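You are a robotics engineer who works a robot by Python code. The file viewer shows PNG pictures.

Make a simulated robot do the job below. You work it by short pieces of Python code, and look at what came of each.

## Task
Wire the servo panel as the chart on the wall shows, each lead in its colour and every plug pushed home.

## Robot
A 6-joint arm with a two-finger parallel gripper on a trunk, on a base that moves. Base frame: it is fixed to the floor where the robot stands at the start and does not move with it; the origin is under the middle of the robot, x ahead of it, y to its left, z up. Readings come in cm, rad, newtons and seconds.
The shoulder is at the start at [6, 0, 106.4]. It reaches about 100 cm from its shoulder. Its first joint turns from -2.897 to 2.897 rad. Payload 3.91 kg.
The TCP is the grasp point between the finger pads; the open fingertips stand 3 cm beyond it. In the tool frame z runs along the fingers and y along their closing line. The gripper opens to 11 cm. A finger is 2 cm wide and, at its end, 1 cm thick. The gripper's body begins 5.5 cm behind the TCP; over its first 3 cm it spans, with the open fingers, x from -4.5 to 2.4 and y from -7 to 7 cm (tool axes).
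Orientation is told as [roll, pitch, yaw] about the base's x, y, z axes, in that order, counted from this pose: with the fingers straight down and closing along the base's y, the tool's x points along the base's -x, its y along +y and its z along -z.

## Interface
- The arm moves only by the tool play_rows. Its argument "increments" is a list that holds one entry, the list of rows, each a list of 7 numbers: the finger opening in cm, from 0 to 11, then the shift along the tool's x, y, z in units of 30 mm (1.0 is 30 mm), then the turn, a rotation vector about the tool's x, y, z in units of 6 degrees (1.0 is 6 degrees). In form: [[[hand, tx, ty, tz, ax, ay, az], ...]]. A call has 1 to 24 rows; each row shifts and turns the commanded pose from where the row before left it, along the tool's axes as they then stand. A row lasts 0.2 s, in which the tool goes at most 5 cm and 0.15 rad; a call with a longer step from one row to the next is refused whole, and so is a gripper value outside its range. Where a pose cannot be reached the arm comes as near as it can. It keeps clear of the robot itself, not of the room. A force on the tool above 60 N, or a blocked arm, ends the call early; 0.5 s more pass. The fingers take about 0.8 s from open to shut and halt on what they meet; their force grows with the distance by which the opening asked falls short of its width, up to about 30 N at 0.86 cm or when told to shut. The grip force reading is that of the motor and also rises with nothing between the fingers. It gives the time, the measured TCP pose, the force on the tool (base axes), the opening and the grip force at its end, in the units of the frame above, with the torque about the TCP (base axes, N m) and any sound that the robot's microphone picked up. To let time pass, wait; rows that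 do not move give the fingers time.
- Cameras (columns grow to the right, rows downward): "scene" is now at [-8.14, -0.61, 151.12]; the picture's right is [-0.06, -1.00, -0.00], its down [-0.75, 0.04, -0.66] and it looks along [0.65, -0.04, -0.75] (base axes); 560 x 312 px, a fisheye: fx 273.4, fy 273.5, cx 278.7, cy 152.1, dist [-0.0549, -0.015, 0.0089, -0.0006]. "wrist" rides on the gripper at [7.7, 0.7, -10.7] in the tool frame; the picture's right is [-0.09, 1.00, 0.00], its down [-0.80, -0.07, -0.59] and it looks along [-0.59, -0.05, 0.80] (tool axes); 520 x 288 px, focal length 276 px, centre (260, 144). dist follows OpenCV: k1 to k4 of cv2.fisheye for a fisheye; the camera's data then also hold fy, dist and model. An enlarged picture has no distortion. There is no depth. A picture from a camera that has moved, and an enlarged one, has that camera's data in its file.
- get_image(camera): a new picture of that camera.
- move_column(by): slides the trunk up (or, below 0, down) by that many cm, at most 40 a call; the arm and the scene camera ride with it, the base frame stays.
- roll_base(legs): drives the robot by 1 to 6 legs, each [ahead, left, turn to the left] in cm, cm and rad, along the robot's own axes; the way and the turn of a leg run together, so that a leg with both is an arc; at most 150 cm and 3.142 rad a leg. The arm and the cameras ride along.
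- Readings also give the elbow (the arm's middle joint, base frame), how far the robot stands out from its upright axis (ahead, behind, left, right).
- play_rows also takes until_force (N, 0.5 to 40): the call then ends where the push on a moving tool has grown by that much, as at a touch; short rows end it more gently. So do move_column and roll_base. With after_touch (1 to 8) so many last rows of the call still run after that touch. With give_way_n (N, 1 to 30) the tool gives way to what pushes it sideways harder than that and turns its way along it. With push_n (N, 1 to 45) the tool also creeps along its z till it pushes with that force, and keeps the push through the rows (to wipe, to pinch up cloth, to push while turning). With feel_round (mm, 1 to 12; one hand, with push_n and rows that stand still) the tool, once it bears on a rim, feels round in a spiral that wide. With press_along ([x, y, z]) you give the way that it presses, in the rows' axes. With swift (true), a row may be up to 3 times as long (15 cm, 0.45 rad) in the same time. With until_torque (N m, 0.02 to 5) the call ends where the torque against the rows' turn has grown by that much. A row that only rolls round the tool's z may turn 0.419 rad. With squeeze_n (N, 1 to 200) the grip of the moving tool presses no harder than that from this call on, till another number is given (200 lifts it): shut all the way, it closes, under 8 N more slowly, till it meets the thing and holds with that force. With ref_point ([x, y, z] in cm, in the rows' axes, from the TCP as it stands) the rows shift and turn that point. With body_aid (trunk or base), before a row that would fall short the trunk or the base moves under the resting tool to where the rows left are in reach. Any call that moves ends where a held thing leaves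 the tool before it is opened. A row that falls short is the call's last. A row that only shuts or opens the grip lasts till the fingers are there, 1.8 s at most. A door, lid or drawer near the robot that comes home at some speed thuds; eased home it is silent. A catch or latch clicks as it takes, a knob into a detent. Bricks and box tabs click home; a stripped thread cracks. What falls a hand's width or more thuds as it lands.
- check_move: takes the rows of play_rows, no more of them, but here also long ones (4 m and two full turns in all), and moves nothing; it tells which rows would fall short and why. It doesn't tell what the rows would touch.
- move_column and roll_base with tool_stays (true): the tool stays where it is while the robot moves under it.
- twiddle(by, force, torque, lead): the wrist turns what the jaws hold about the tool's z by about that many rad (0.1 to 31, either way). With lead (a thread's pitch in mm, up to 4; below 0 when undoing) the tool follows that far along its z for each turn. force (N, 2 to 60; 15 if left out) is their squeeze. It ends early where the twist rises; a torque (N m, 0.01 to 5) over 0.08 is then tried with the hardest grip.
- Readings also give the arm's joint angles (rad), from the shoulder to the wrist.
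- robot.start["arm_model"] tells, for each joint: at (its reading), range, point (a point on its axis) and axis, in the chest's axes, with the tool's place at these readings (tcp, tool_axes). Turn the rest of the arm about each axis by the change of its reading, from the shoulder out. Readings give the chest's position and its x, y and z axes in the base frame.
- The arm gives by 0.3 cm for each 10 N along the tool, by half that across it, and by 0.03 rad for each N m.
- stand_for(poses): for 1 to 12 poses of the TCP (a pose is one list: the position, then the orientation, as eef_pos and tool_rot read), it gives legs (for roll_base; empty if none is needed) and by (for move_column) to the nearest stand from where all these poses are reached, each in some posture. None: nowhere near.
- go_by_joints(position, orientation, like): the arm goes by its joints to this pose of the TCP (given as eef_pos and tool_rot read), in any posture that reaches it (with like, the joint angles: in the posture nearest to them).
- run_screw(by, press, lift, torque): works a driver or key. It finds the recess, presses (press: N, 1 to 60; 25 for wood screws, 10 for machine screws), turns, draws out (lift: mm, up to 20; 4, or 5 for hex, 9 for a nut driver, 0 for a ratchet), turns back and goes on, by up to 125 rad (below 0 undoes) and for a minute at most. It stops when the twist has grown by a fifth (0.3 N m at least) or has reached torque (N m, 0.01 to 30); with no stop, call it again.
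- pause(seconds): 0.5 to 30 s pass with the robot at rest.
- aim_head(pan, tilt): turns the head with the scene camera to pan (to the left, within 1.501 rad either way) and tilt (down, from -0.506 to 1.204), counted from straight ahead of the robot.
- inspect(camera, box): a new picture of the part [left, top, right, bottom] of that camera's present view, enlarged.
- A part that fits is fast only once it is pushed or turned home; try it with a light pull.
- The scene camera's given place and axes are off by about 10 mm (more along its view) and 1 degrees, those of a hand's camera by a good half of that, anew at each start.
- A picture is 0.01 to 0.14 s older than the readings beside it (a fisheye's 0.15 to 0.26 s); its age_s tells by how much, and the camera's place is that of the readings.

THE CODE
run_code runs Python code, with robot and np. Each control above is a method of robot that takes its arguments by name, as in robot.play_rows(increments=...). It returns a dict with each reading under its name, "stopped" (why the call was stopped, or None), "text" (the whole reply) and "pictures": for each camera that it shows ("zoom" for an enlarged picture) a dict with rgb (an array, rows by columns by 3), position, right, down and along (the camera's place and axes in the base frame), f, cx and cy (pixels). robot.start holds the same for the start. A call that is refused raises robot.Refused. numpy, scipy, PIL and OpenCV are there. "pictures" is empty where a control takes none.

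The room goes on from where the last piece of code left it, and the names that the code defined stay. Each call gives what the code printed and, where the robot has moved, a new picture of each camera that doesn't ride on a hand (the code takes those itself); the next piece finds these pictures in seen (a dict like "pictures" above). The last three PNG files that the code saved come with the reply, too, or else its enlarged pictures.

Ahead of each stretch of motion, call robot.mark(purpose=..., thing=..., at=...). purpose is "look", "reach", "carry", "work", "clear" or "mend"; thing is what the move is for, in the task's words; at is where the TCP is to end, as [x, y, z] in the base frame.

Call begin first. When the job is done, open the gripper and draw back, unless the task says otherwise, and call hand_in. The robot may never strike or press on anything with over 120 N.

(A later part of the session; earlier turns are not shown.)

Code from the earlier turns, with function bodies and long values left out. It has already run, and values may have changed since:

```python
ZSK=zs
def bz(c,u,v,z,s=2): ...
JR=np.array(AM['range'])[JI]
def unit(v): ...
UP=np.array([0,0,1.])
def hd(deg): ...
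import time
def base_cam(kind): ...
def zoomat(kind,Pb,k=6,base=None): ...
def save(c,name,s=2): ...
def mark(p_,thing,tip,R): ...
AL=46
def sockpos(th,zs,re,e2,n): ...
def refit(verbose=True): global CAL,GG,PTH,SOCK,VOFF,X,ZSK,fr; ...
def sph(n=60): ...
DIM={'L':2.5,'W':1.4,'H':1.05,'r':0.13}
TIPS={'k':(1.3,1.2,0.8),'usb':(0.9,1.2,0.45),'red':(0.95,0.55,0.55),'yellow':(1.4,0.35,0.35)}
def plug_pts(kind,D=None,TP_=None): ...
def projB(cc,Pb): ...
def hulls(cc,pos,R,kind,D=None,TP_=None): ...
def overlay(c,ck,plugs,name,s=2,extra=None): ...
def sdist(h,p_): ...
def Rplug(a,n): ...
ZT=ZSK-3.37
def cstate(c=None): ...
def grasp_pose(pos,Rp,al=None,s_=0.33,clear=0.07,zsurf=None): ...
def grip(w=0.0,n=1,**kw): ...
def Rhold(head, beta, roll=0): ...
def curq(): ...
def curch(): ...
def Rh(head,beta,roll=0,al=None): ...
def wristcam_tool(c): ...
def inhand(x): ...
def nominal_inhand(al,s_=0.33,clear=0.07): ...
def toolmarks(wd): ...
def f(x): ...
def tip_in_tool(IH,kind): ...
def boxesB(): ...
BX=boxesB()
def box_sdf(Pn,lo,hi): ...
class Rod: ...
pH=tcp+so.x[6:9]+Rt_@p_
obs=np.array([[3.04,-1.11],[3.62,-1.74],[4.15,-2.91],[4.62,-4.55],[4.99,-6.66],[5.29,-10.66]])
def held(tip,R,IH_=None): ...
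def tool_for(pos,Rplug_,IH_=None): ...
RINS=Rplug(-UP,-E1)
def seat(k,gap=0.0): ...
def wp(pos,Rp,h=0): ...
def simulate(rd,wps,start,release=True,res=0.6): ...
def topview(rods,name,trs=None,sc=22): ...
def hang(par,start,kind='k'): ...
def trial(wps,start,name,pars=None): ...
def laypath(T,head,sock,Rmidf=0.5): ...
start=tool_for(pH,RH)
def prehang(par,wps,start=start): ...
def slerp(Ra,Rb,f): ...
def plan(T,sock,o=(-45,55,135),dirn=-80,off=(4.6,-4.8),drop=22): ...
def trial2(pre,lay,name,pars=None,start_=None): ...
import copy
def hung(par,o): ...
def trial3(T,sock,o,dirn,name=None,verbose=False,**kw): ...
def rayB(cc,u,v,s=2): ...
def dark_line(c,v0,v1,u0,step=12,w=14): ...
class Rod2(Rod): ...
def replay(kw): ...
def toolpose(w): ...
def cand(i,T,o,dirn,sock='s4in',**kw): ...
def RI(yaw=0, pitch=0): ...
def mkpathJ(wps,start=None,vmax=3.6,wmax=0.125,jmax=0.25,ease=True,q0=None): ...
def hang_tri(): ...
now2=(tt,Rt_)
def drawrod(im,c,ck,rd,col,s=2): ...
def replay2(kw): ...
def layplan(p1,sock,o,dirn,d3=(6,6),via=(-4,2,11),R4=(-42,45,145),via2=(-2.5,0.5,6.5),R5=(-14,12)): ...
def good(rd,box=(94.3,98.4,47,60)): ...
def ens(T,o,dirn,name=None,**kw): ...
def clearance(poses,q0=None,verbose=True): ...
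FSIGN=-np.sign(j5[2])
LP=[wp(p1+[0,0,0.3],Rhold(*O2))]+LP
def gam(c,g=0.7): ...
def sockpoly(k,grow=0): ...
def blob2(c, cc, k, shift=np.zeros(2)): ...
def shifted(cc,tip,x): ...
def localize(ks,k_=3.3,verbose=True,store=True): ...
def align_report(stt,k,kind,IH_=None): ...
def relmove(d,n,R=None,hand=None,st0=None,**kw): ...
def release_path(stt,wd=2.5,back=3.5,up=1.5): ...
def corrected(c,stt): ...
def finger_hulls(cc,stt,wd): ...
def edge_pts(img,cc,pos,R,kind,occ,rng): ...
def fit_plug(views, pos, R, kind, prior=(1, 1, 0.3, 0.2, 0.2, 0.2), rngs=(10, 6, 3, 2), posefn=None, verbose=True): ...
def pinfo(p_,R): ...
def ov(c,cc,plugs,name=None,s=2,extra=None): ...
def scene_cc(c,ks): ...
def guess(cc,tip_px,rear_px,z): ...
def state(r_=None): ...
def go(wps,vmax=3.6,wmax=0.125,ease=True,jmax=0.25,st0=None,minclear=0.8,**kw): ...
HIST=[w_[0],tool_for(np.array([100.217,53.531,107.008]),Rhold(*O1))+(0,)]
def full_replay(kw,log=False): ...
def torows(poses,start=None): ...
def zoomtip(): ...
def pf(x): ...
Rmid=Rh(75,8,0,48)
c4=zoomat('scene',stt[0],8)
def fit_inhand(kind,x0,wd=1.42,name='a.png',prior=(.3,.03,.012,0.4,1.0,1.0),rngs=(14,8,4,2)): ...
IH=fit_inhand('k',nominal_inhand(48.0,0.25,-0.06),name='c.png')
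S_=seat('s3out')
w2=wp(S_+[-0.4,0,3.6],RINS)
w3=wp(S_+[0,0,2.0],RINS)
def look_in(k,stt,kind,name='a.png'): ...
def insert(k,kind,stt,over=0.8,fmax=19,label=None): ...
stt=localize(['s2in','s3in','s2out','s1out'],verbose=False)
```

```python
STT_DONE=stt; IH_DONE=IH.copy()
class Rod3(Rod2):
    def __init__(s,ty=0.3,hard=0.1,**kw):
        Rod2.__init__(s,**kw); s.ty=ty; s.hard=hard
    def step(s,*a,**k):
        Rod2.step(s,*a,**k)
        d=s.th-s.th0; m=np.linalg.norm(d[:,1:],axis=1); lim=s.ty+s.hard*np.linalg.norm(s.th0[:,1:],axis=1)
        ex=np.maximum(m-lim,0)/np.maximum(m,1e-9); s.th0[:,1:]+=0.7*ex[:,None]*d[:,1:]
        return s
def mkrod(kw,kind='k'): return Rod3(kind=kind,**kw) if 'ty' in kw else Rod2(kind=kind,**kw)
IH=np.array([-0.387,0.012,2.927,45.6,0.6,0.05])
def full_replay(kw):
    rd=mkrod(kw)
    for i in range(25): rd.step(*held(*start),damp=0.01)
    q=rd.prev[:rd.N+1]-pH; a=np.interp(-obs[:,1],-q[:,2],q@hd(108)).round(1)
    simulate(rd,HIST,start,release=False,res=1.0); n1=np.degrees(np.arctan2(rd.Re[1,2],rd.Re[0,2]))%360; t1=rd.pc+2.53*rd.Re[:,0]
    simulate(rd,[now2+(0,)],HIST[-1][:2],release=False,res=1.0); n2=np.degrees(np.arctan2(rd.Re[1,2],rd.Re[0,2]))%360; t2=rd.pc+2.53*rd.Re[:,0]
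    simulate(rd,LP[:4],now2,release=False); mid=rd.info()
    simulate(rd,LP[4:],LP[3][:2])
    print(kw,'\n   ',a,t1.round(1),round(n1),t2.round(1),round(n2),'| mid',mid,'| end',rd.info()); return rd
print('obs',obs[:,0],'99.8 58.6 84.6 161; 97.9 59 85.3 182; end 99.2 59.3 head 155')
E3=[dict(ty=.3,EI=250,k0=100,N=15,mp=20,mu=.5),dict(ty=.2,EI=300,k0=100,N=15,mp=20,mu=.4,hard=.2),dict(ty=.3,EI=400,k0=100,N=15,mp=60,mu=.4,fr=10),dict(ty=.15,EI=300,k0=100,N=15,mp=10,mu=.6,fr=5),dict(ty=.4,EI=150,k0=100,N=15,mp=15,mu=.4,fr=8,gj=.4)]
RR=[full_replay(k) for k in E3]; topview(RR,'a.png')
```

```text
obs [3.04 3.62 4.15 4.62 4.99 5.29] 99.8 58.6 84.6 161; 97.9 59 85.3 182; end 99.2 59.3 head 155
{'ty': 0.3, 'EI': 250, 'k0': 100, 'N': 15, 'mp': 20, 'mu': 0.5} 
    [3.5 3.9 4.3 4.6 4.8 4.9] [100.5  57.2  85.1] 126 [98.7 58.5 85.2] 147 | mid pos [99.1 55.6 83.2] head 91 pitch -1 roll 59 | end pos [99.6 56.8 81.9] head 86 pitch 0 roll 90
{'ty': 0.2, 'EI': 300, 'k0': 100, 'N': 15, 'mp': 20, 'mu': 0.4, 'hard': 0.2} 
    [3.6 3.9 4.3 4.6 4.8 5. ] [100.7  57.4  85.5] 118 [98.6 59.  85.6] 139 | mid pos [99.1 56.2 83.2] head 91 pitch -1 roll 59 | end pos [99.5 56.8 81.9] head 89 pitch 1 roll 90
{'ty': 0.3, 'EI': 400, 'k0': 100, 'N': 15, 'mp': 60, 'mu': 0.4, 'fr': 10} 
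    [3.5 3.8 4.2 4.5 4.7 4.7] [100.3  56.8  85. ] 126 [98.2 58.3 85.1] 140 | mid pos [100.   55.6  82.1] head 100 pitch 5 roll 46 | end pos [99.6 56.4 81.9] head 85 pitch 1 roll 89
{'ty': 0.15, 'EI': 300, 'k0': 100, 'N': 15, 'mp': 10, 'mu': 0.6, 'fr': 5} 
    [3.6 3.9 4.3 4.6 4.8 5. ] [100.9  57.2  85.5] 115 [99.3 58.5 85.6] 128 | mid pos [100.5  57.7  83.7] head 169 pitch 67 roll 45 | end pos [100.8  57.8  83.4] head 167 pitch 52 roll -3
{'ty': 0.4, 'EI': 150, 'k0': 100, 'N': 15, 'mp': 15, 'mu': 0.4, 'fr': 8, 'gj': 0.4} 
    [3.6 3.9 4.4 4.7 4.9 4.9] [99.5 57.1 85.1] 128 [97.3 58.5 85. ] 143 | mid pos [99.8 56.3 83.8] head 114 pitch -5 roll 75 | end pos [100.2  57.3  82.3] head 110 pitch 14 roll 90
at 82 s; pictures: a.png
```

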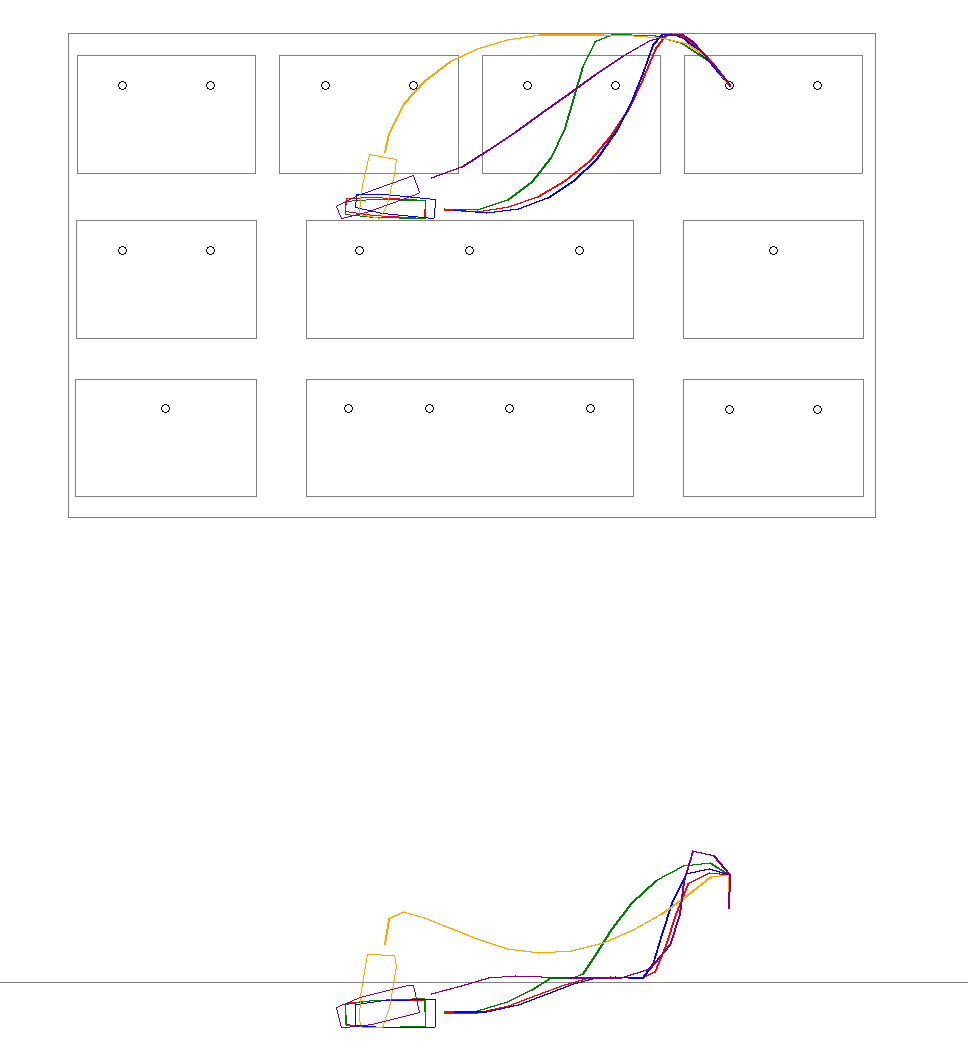

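```python
EN=[dict(fr=20,EI=70,k0=100,N=15,mp=20,mu=.6),dict(fr=50,EI=160,k0=100,N=15,mp=100,mu=.4),dict(ty=.6,EI=150,k0=100,N=15,mp=25,mu=.35,fr=8),dict(ty=.4,EI=250,k0=100,N=15,mp=25,mu=.5,hard=.3),dict(fr=12,EI=120,k0=100,N=15,mp=12,mu=.3,gj=.5),dict(ty=.5,EI=300,k0=100,N=15,mp=70,mu=.8,fr=15)]
IH=nominal_inhand(AL)
HG={}
def hung(i,o,kind='k'):
    if (i,o) not in HG:
        rd=mkrod(EN[i],kind); st_=wp([80,50,120],Rhold(*o))
        for j in range(30): rd.step(*held(*st_[:2]),damp=0.02)
        HG[i,o]=(rd,rd.pc+2.53*rd.Re[:,0]-[80,50,120])
    return HG[i,o]
def taut(p1,T,sock,o,pts=((9.5,25.2),(15,21),(20,13.5)),fs=(0,0,.15),lat=0,Rend=None):
    Rp=Rhold(*o); S_=seat(sock); T=np.r_[T,ZSK]; u=unit(np.r_[(S_-T)[:2],0]); v=np.cross(UP,u)*np.sign(np.cross(UP,u)[0])*-1; RE=RINS if Rend is None else Rend
    w=[wp(T+u*a+UP*h+v*lat*(j+1)/3,slerp(Rp,RE,f)) for j,((a,h),f) in enumerate(zip(pts,fs))]
    return w+[wp(S_+[-1.2,0,6]-u*1.0,slerp(Rp,RE,.7)),wp(S_+[0,0,2.2],RE),wp(S_,RE)]
def ens(T,sock,o,name=None,err=(0,0,0),**kw):
    rods=[]; print(T,sock,o,kw,err)
    for i in range(len(EN)):
        rd0,off=hung(i,o); rd=copy.deepcopy(rd0); rd.prev=None; p1=np.r_[T,ZSK]-off+err
        simulate(rd,[wp(p1,Rhold(*o))]+taut(p1,T,sock,o,**kw),wp(p1+[0,0,1.5],Rhold(*o))[:2]); rods.append(rd); print('    ',off.round(1),rd.info())
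    if name: topview(rods,name)
t_=time.time()
ens((95.3,69),'s2out',(-66,-25,0),'a.png')
ens((95.8,70.3),'s2out',(-66,-25,0),'b.png',lat=1.5)
ens((95.8,70.3),'s2out',(-60,-25,30),'c.png',lat=1.5)
print(time.time()-t_)
```

```text
(95.3, 69) s2out (-66, -25, 0) {} (0, 0, 0)
     [ -1.7   3.8 -26.8] pos [97.3 66.1 84. ] head 124 pitch -7 roll -0
     [ -1.7   3.8 -26.7] pos [97.3 65.8 83.9] head 127 pitch -0 roll -0
     [ -1.9   4.2 -26.7] pos [97.4 66.3 83.9] head 124 pitch -0 roll -0
     [ -2.    4.5 -26.6] pos [97.9 66.3 83.9] head 125 pitch -0 roll 0
     [ -1.9   4.3 -26.6] pos [99.8 66.  83.7] head 122 pitch -4 roll 5
     [ -1.8   4.1 -26.7] pos [97.2 66.6 83.9] head 120 pitch -0 roll -0
(95.8, 70.3) s2out (-66, -25, 0) {'lat': 1.5} (0, 0, 0)
     [ -1.7   3.8 -26.8] pos [98.  66.5 83.9] head 125 pitch -2 roll 1
     [ -1.7   3.8 -26.7] pos [98.2 66.3 83.9] head 124 pitch -0 roll 0
     [ -1.9   4.2 -26.7] pos [98.  66.6 83.9] head 120 pitch -2 roll 1
     [ -2.    4.5 -26.6] pos [102.3  67.3  83.9] head 113 pitch -0 roll -0
     [ -1.9   4.3 -26.6] pos [100.4  66.6  83.5] head 119 pitch 1 roll -31
     [ -1.8   4.1 -26.7] pos [97.9 67.  83.9] head 117 pitch -0 roll -0
(95.8, 70.3) s2out (-60, -25, 30) {'lat': 1.5} (0, 0, 0)
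     [ -2.1   3.7 -26.7] pos [96.  65.6 84.3] head 119 pitch -14 roll -90
     [ -2.    3.7 -26.7] pos [98.7 66.7 83.9] head 128 pitch -1 roll 1
     [ -2.3   4.  -26.6] pos [97.1 66.6 84.1] head 112 pitch -4 roll -90
     [ -2.5   4.3 -26.6] pos [97.1 66.5 84.1] head 125 pitch -0 roll -90
     [ -2.4   4.1 -26.6] pos [97.6 66.2 84.4] head 112 pitch -14 roll -91
     [ -2.2   3.9 -26.7] pos [98.1 67.1 83.9] head 115 pitch -0 roll 0
20.6439208984375
at 82 s; pictures: a.png, b.png, c.png
```

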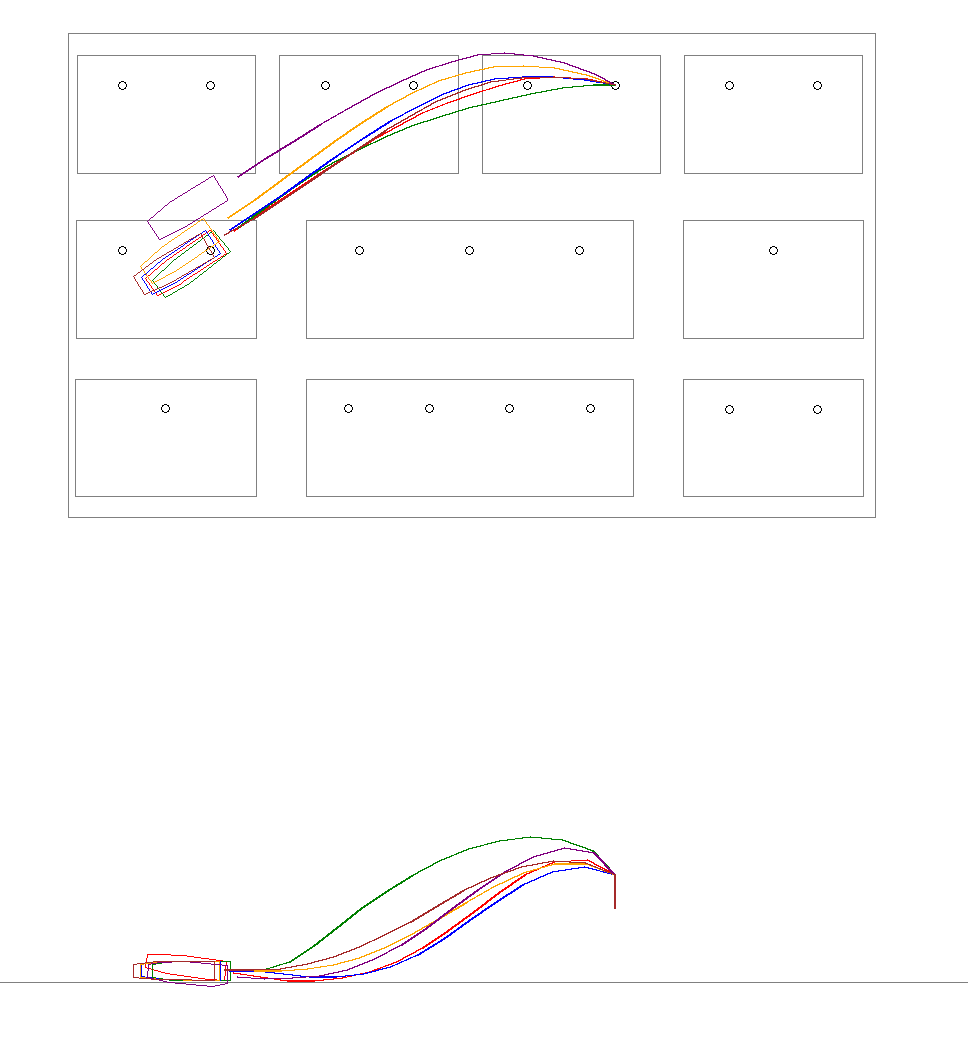

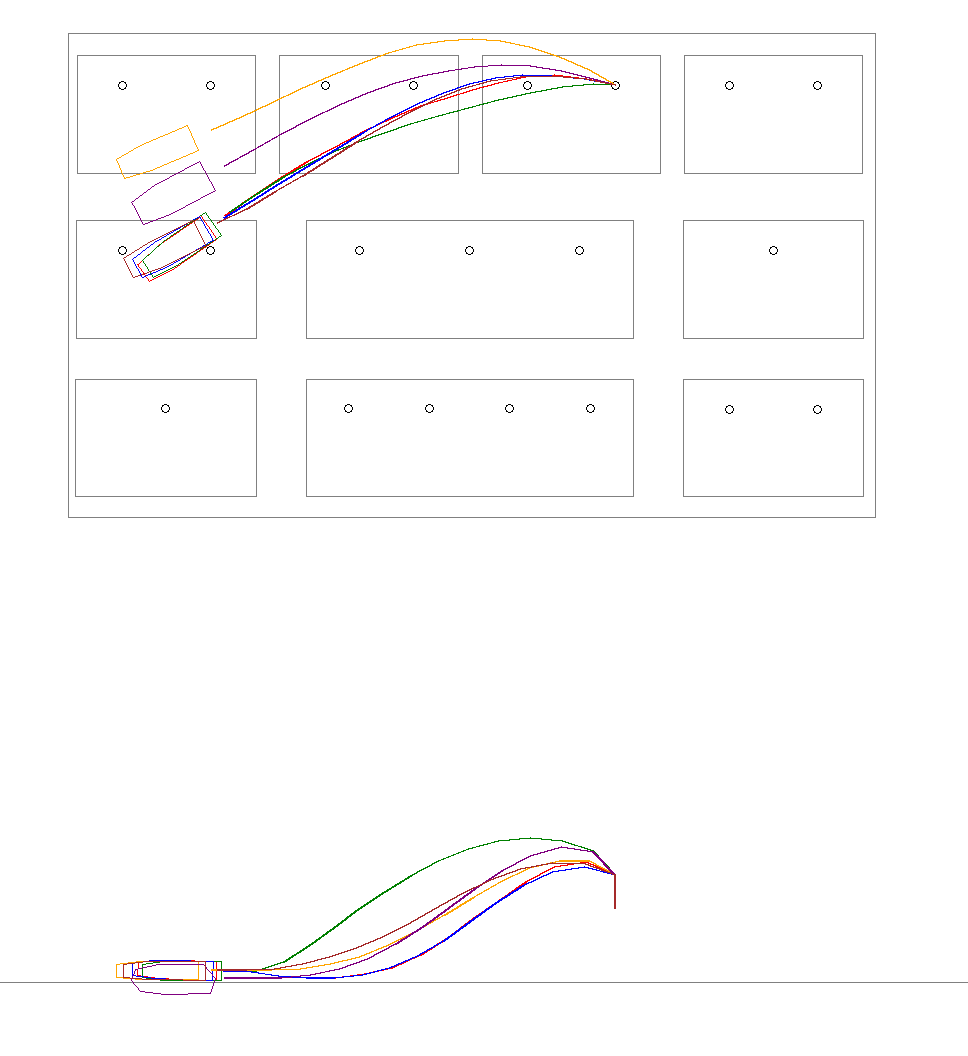

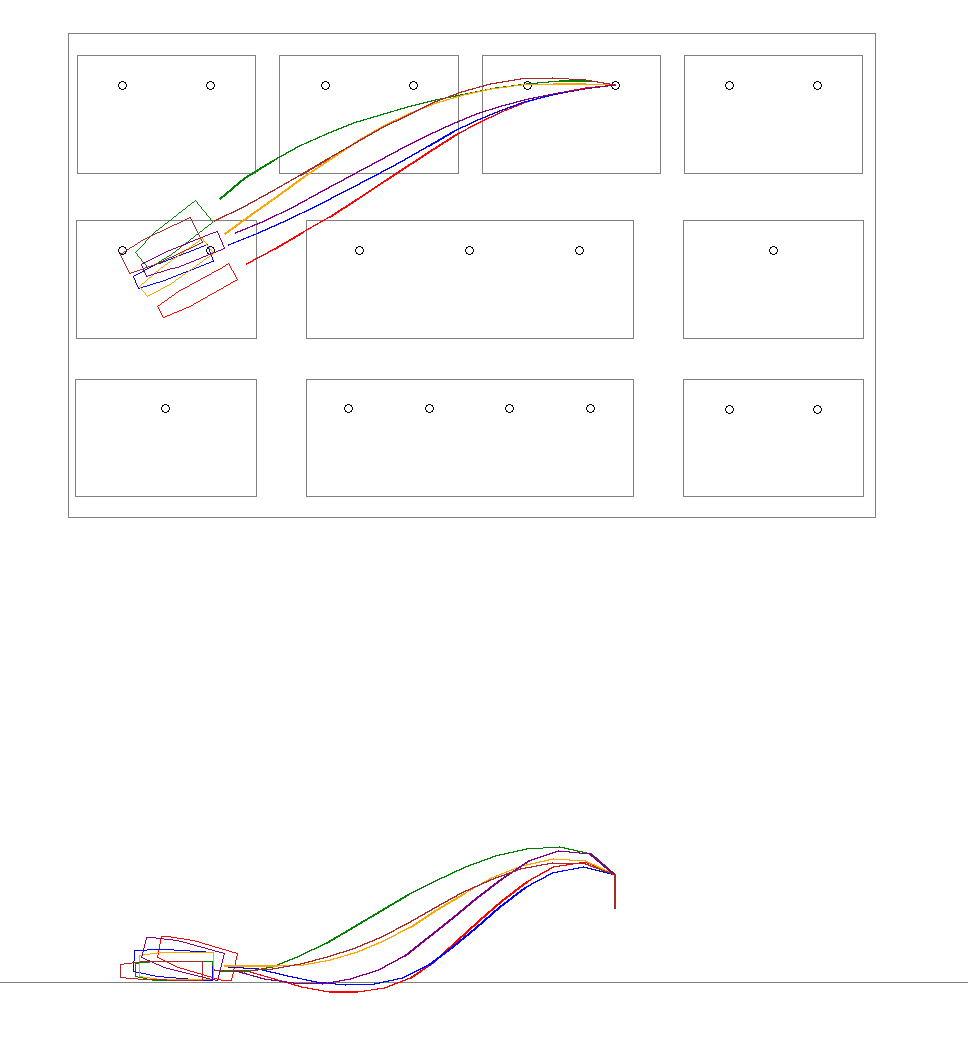

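```python
t_=time.time()
P1=((0,26),(7,23.5),(14,17.5),(18.5,11.5))
ens((96.5,69.3),'s2out',(100,-20,0),'a.png',pts=P1,fs=(0,0,0.05,.3))
ens((96.5,69.3),'s2out',(85,-20,0),'b.png',pts=P1,fs=(0,0,.15,.45))
ens((96.5,69.3),'s2out',(100,-40,0),'c.png',pts=((1,26.3),(8,23.5),(14,17.5),(18.5,11.5)),fs=(0,0,.15,.45))
print(time.time()-t_)
```

```text
(96.5, 69.3) s2out (100, -20, 0) {'pts': ((0, 26), (7, 23.5), (14, 17.5), (18.5, 11.5)), 'fs': (0, 0, 0.05, 0.3)} (0, 0, 0)
     [  0.8  -4.3 -26.4] pos [99.9 61.6 81.7] head 94 pitch 0 roll 180
     [  0.7  -4.2 -26.4] pos [99.8 61.5 81.7] head 94 pitch -0 roll 180
     [  0.8  -4.7 -26.3] pos [99.8 61.6 81.7] head 95 pitch 0 roll 180
     [  0.9  -5.  -26.3] pos [100.2  60.2  81.8] head 97 pitch 6 roll 180
     [  0.9  -4.9 -26.3] pos [100.1  59.8  81.9] head 97 pitch 7 roll -180
     [  0.8  -4.5 -26.4] pos [99.8 63.  81.7] head 93 pitch -0 roll 180
(96.5, 69.3) s2out (85, -20, 0) {'pts': ((0, 26), (7, 23.5), (14, 17.5), (18.5, 11.5)), 'fs': (0, 0, 0.15, 0.45)} (0, 0, 0)
     [ -0.4  -4.4 -26.4] pos [99.8 61.5 81.7] head 95 pitch 0 roll 178
     [ -0.4  -4.3 -26.4] pos [99.8 60.9 81.7] head 97 pitch 0 roll 180
     [ -0.4  -4.8 -26.3] pos [100.2  60.3  81.8] head 97 pitch 6 roll 180
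     [ -0.4  -5.1 -26.3] pos [100.1  58.7  82.1] head 104 pitch 12 roll -180
     [ -0.4  -5.  -26.3] pos [100.   58.7  81.9] head 101 pitch 8 roll 180
     [ -0.4  -4.6 -26.4] pos [99.9 62.5 81.7] head 95 pitch 0 roll 180
(96.5, 69.3) s2out (100, -40, 0) {'pts': ((1, 26.3), (8, 23.5), (14, 17.5), (18.5, 11.5)), 'fs': (0, 0, 0.15, 0.45)} (0, 0, 0)
     [  0.6  -3.4 -27.6] pos [99.7 62.8 81.7] head 92 pitch -0 roll 180
     [  0.6  -3.4 -27.6] pos [99.7 61.5 81.7] head 93 pitch 0 roll 180
     [  0.7  -3.7 -27.5] pos [100.   61.6  81.7] head 95 pitch 0 roll 180
     [  0.7  -4.2 -27.4] pos [99.9 62.9 81.7] head 87 pitch 0 roll 180
     [  0.7  -3.8 -27.5] pos [99.7 61.5 81.7] head 95 pitch -0 roll 180
     [  0.7  -3.7 -27.5] pos [99.9 63.1 81.7] head 93 pitch 1 roll 180
22.985830307006836
at 82 s; pictures: a.png, b.png, c.png
```

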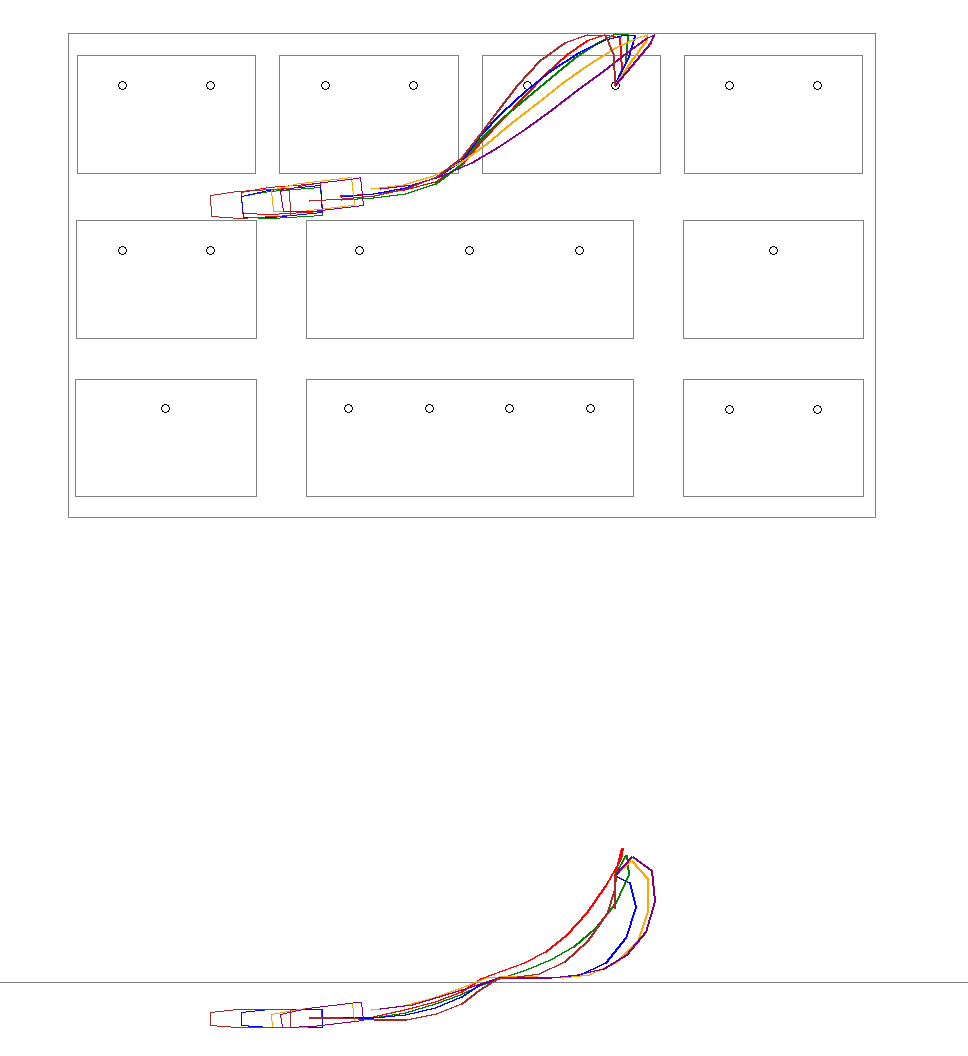

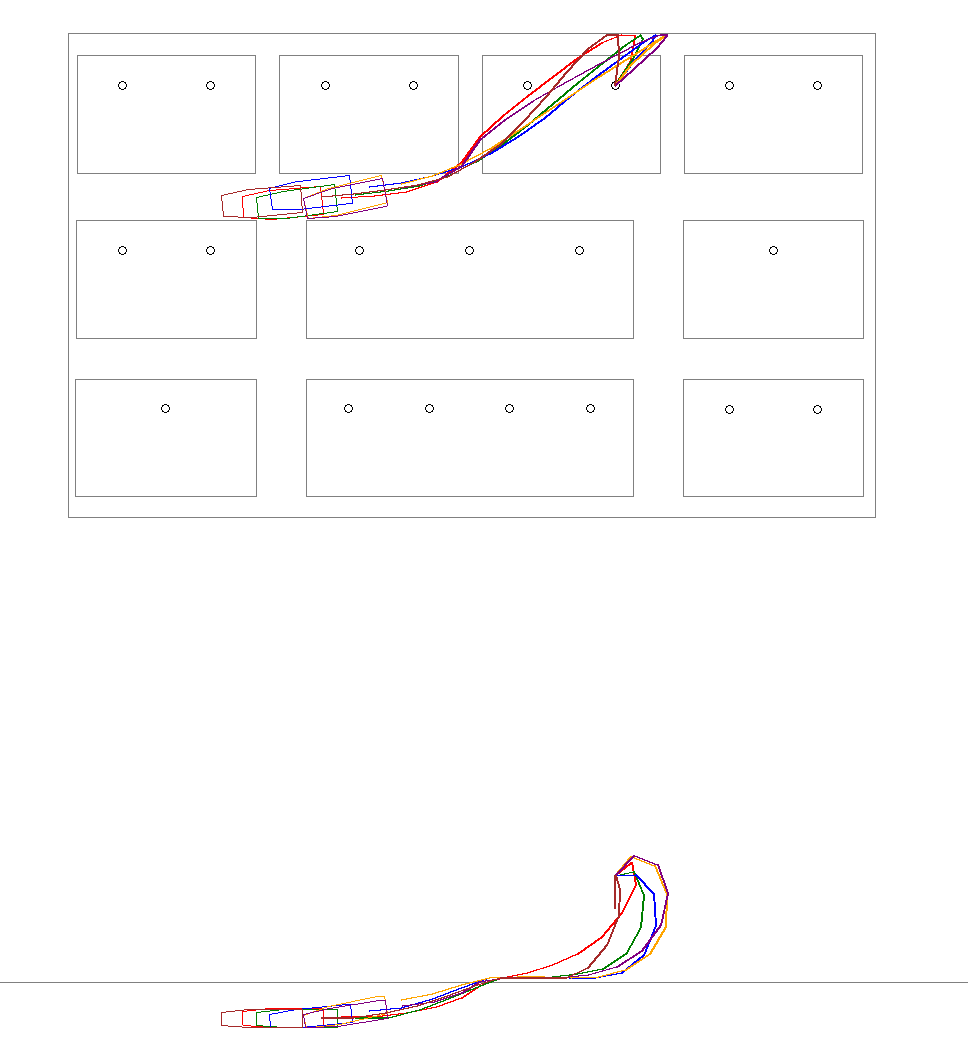

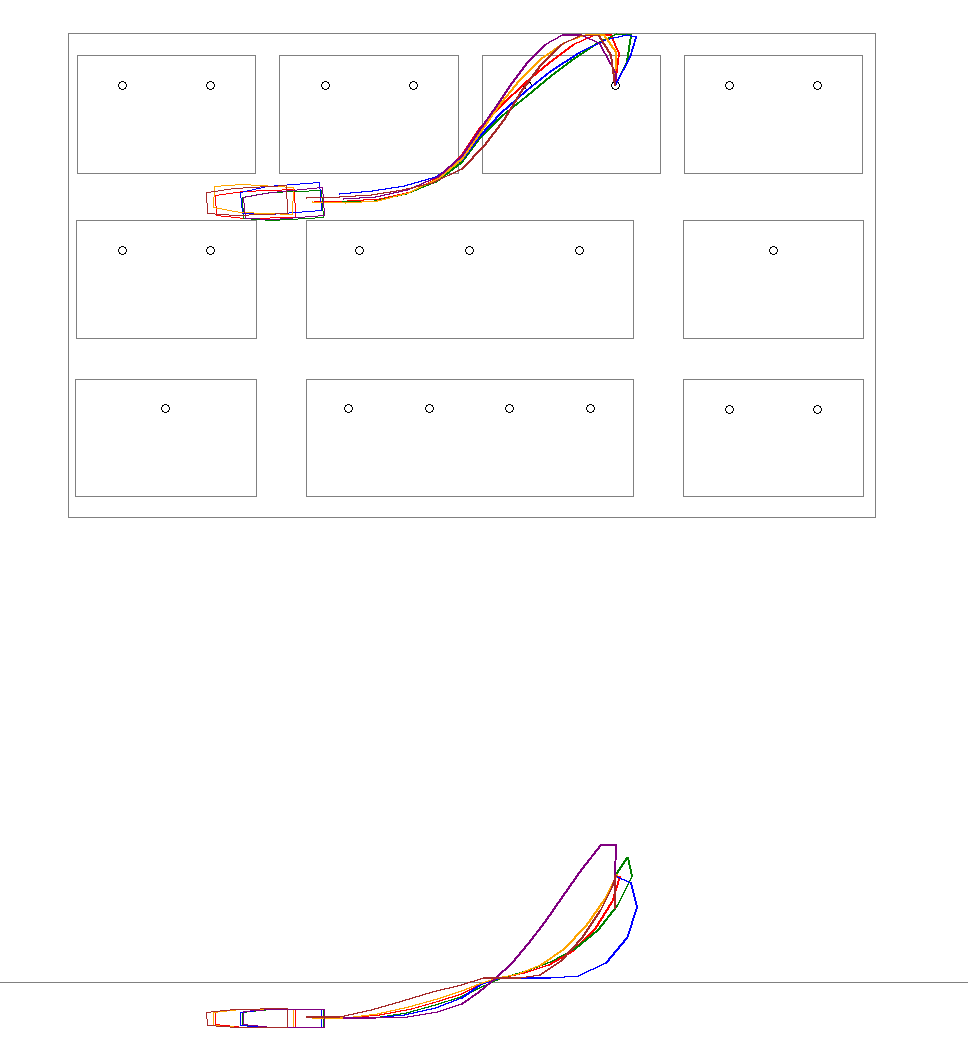

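```python
def fold(p1,T,sock,o,dirn=-90,pts=((-1,25.3),(3,21),(7,15)),fs=(0,0,.15),via=(-5,-1,8),fv=.6):
    Rp=Rhold(*o); S_=seat(sock); T=np.r_[T,ZSK]; u=hd(dirn)
    return [wp(T+u*a+UP*h,slerp(Rp,RINS,f)) for (a,h),f in zip(pts,fs)]+[wp(S_+via,slerp(Rp,RINS,fv)),wp(S_+[0,0,2.2],RINS),wp(S_,RINS)]
def ens(T,sock,o,name=None,err=(0,0,0),fn=fold,**kw):
    rods=[]; print(T,sock,o,kw,err)
    for i in range(len(EN)):
        rd0,off=hung(i,o); rd=copy.deepcopy(rd0); rd.prev=None; p1=np.r_[T,ZSK]-off+err
        simulate(rd,[wp(p1,Rhold(*o))]+fn(p1,T,sock,o,**kw),wp(p1+[0,0,1.5],Rhold(*o))[:2],res=0.8); rods.append(rd); print('    ',rd.info())
    if name: topview(rods,name)
t_=time.time()
ens((95.8,59.8),'s2out',(90,-20,0),'a.png',pts=((0,25),(5,21),(9,15)),via=(-5,1,8))
ens((95.8,59.8),'s2in',(90,-20,0),'b.png',pts=((0,25),(5,21),(8,15)),via=(-5,0,8))
ens((95.3,68),'s2in',(90,-20,0),'c.png',pts=((0,25),(5,21),(10,15)),via=(-5,2.5,8))
print(time.time()-t_)
```

```text
(95.8, 59.8) s2out (90, -20, 0) {'pts': ((0, 25), (5, 21), (9, 15)), 'via': (-5, 1, 8)} (0, 0, 0)
     pos [95.4 57.  83.9] head 116 pitch -0 roll -180
     pos [95.8 56.9 83.9] head 129 pitch -0 roll -180
     pos [95.7 57.  83.9] head 124 pitch -0 roll -180
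     pos [99.8 56.7 81.9] head 96 pitch 7 roll -180
     pos [95.8 56.8 83.9] head 127 pitch -2 roll -180
     pos [95.9 57.  83.9] head 122 pitch -0 roll -180
(95.8, 59.8) s2in (90, -20, 0) {'pts': ((0, 25), (5, 21), (8, 15)), 'via': (-5, 0, 8)} (0, 0, 0)
     pos [95.3 56.5 83.9] head 132 pitch -0 roll -180
     pos [95.7 56.8 83.9] head 136 pitch -0 roll -180
     pos [95.7 56.8 83.9] head 127 pitch -0 roll -180
     pos [96.  56.8 83.9] head 132 pitch -0 roll -180
     pos [95.5 56.5 83.9] head 130 pitch -0 roll -180
     pos [95.9 56.8 83.9] head 123 pitch -0 roll -180
(95.3, 68) s2in (90, -20, 0) {'pts': ((0, 25), (5, 21), (10, 15)), 'via': (-5, 2.5, 8)} (0, 0, 0)
     pos [95.6 61.8 81.8] head 179 pitch 4 roll -180
     pos [95.8 62.1 82.1] head 162 pitch 6 roll -103
     pos [95.2 61.7 83.5] head 140 pitch 1 roll -149
     pos [94.6 61.9 81.9] head 180 pitch 5 roll 168
     pos [95.4 62.2 82. ] head 163 pitch 10 roll 175
     pos [99.7 60.8 81.9] head 97 pitch 7 roll -180
17.325468063354492
at 82 s; pictures: a.png, b.png, c.png
```

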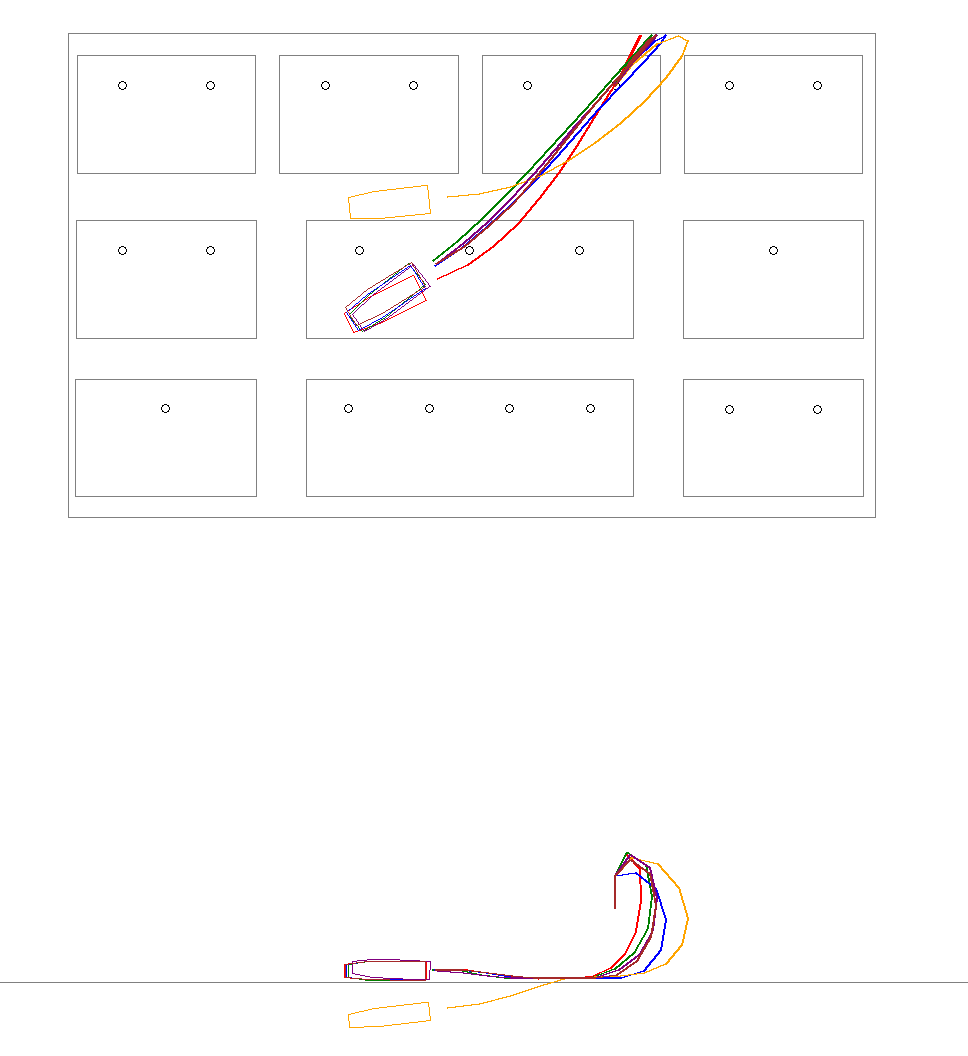

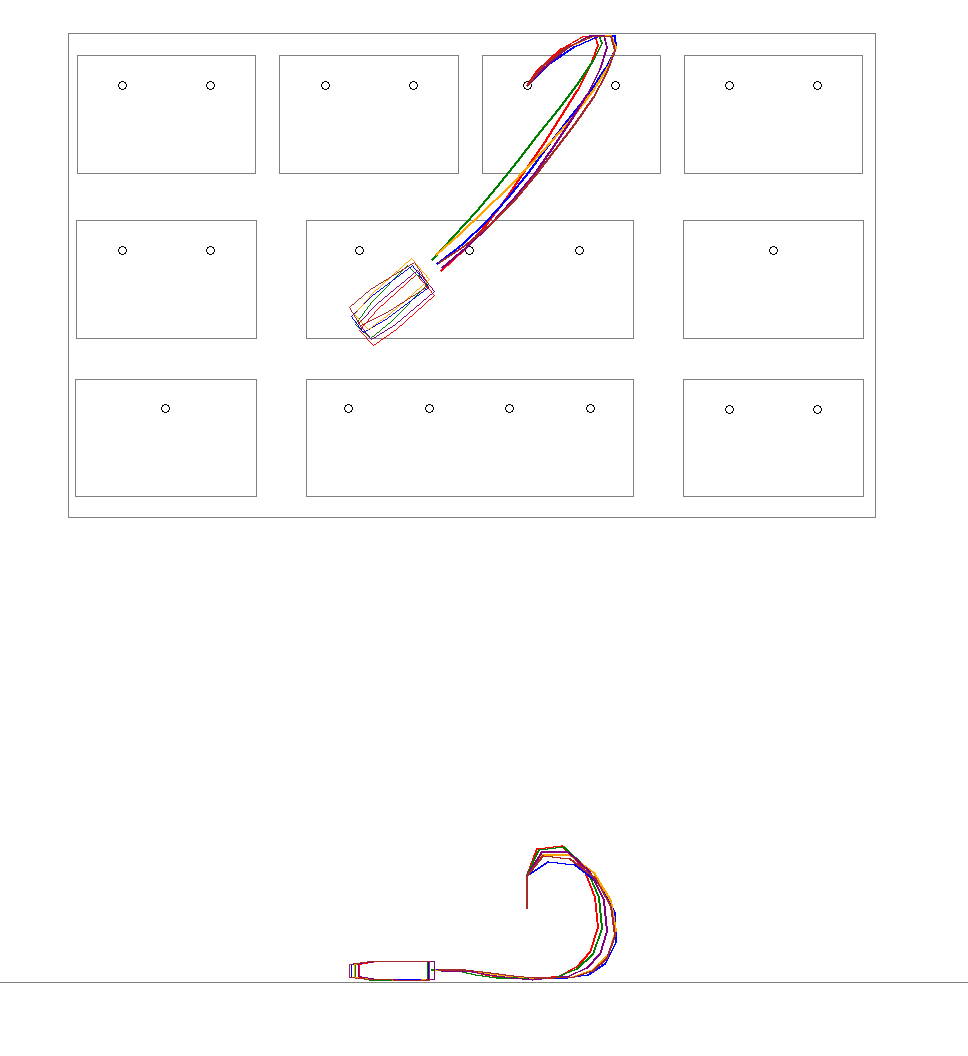

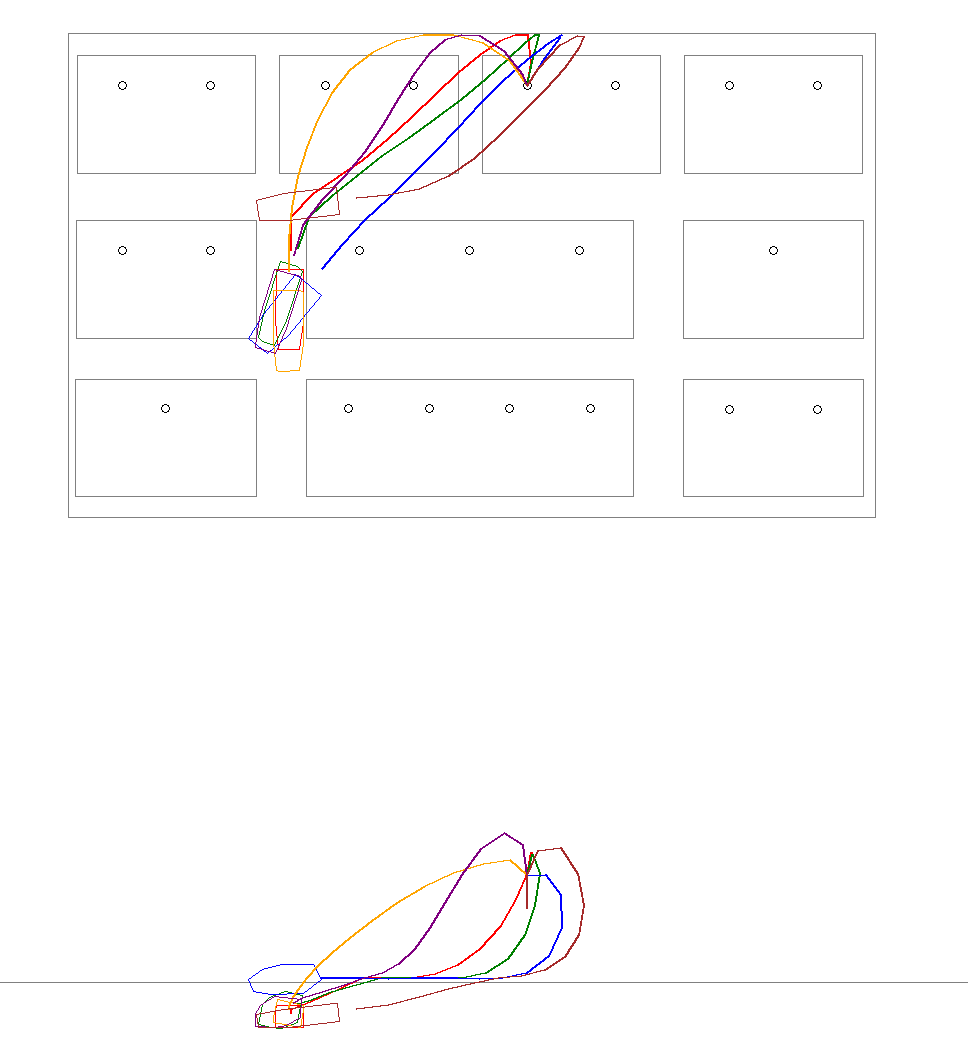

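```python
import inspect, time
p=robot.get_image(camera='scene')['pictures']['scene']
from PIL import Image
Image.fromarray(p['rgb']).resize((1120,624),Image.LANCZOS).save('s.png')
p=robot.get_image(camera='wrist')['pictures']['wrist']
Image.fromarray(p['rgb']).resize((1040,576),Image.LANCZOS).save('w.png')
```

```text
at 82 s; pictures: s.png, w.png
```

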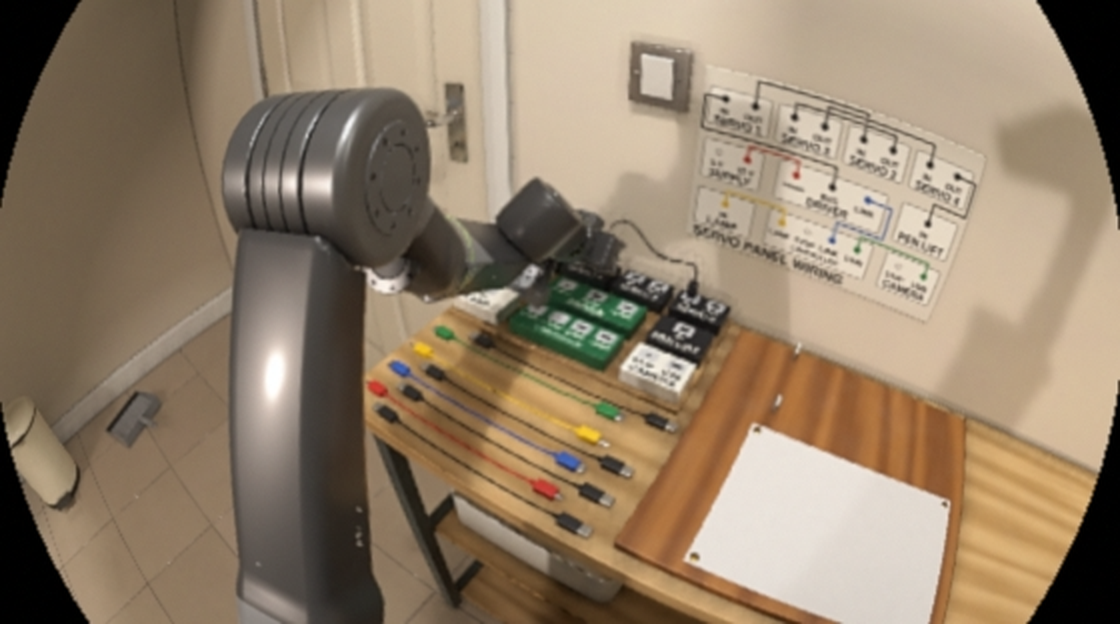

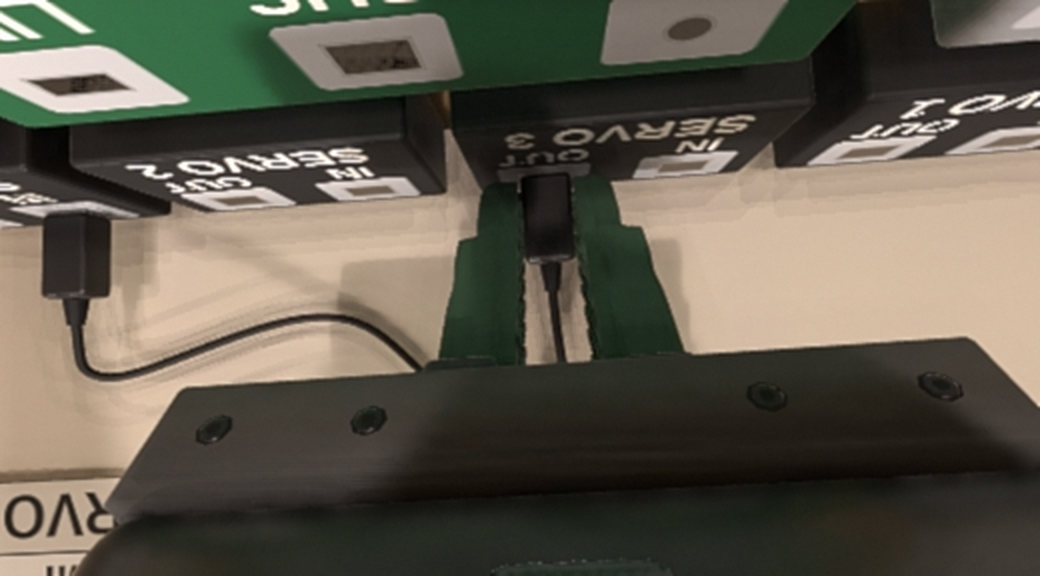

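```python
print(BX.round(2)); print(DIM, ZT, ZSK, FSIGN, JR.round(2))
c=robot.inspect(camera='scene',box=[300,140,440,280])['pictures']['zoom']; save(c,'a.png',1.5); print(c['rgb'].shape)
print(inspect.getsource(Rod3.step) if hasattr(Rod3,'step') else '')
```

```text
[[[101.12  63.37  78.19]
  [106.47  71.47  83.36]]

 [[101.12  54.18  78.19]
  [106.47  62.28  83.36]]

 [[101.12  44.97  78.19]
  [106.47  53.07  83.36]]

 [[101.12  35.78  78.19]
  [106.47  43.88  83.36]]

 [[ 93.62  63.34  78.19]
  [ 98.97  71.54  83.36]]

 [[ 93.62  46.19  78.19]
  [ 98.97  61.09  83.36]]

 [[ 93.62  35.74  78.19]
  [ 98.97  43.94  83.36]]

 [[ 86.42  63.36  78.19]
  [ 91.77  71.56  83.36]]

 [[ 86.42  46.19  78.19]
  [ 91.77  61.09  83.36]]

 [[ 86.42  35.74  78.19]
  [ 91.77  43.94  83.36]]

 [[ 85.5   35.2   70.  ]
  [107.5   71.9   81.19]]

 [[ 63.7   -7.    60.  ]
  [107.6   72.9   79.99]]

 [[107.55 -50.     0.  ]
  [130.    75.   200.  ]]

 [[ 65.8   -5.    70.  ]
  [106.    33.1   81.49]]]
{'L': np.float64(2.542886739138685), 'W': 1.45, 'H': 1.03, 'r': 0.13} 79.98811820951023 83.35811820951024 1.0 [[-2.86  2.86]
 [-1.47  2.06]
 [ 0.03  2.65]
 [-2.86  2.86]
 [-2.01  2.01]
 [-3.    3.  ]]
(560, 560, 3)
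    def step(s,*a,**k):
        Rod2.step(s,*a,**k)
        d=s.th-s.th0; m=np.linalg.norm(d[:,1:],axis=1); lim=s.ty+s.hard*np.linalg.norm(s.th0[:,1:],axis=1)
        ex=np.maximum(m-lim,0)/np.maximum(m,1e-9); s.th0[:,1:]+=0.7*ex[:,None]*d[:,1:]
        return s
at 82 s; pictures: a.png
```

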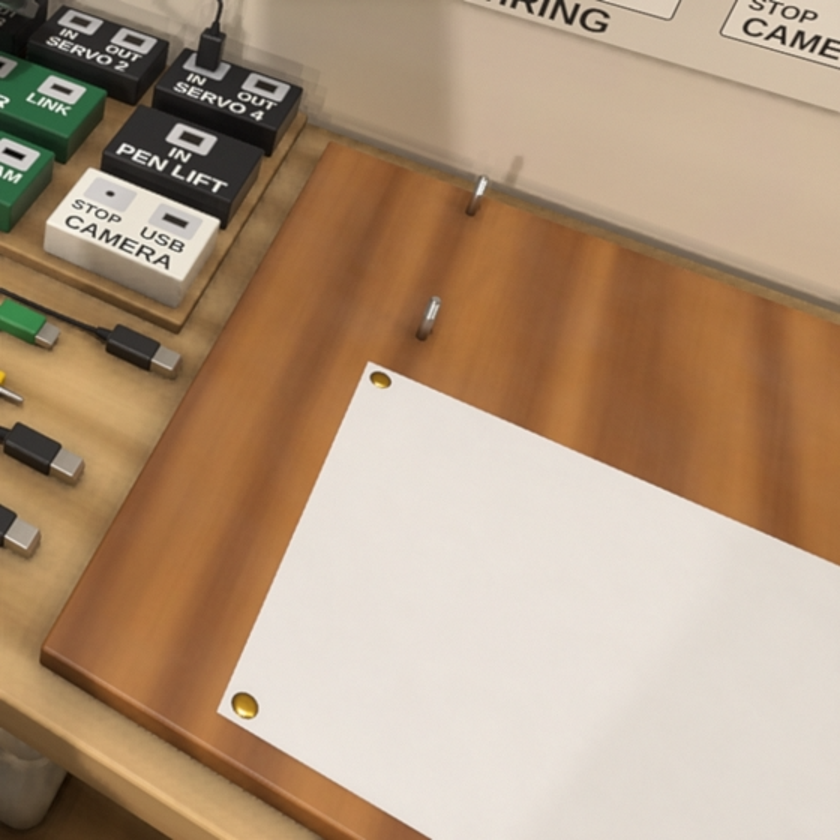

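```python
cc=scene_cc(c,['s4out','pen','camUSB','s2out'])
for nm,(u,v) in dict(pin1=(472,212),pin2=(425,336),bl=(331,143),fl=(41,648),paper=(368,362),paper2=(218,712)).items():
    print(nm,bz(cc,u,v,81.49,1.5).round(1))
print('front bottom',bz(cc,41,665,ZT,1.5).round(1))
for nm,(u,v),b in (('pin1',(484,177),(472,212)),('pin2',(436,299),(425,336))):
    p0=bz(cc,*b,81.49,1.5)
    print(nm,[ (z,np.linalg.norm((bz(cc,u,v,z,1.5)-p0)[:2]).round(2)) for z in (83,83.5,84,84.5,85)])
```

```text
scene shift [-0.6 -0.3] 4
pin1 [102.7  24.1  81.5]
pin2 [91.5 24.  81.5]
bl [104.3  32.9  81.5]
fl [65.6 33.1 81.5]
paper [88.1 26.  81.5]
paper2 [67.2 26.  81.5]
front bottom [65.7 33.  80. ]
pin1 [(83, np.float64(1.6)), (83.5, np.float64(0.94)), (84, np.float64(0.29)), (84.5, np.float64(0.4)), (85, np.float64(1.06))]
pin2 [(83, np.float64(1.36)), (83.5, np.float64(0.82)), (84, np.float64(0.31)), (84.5, np.float64(0.34)), (85, np.float64(0.85))]
at 82 s; pictures: none, as the robot has not moved
```

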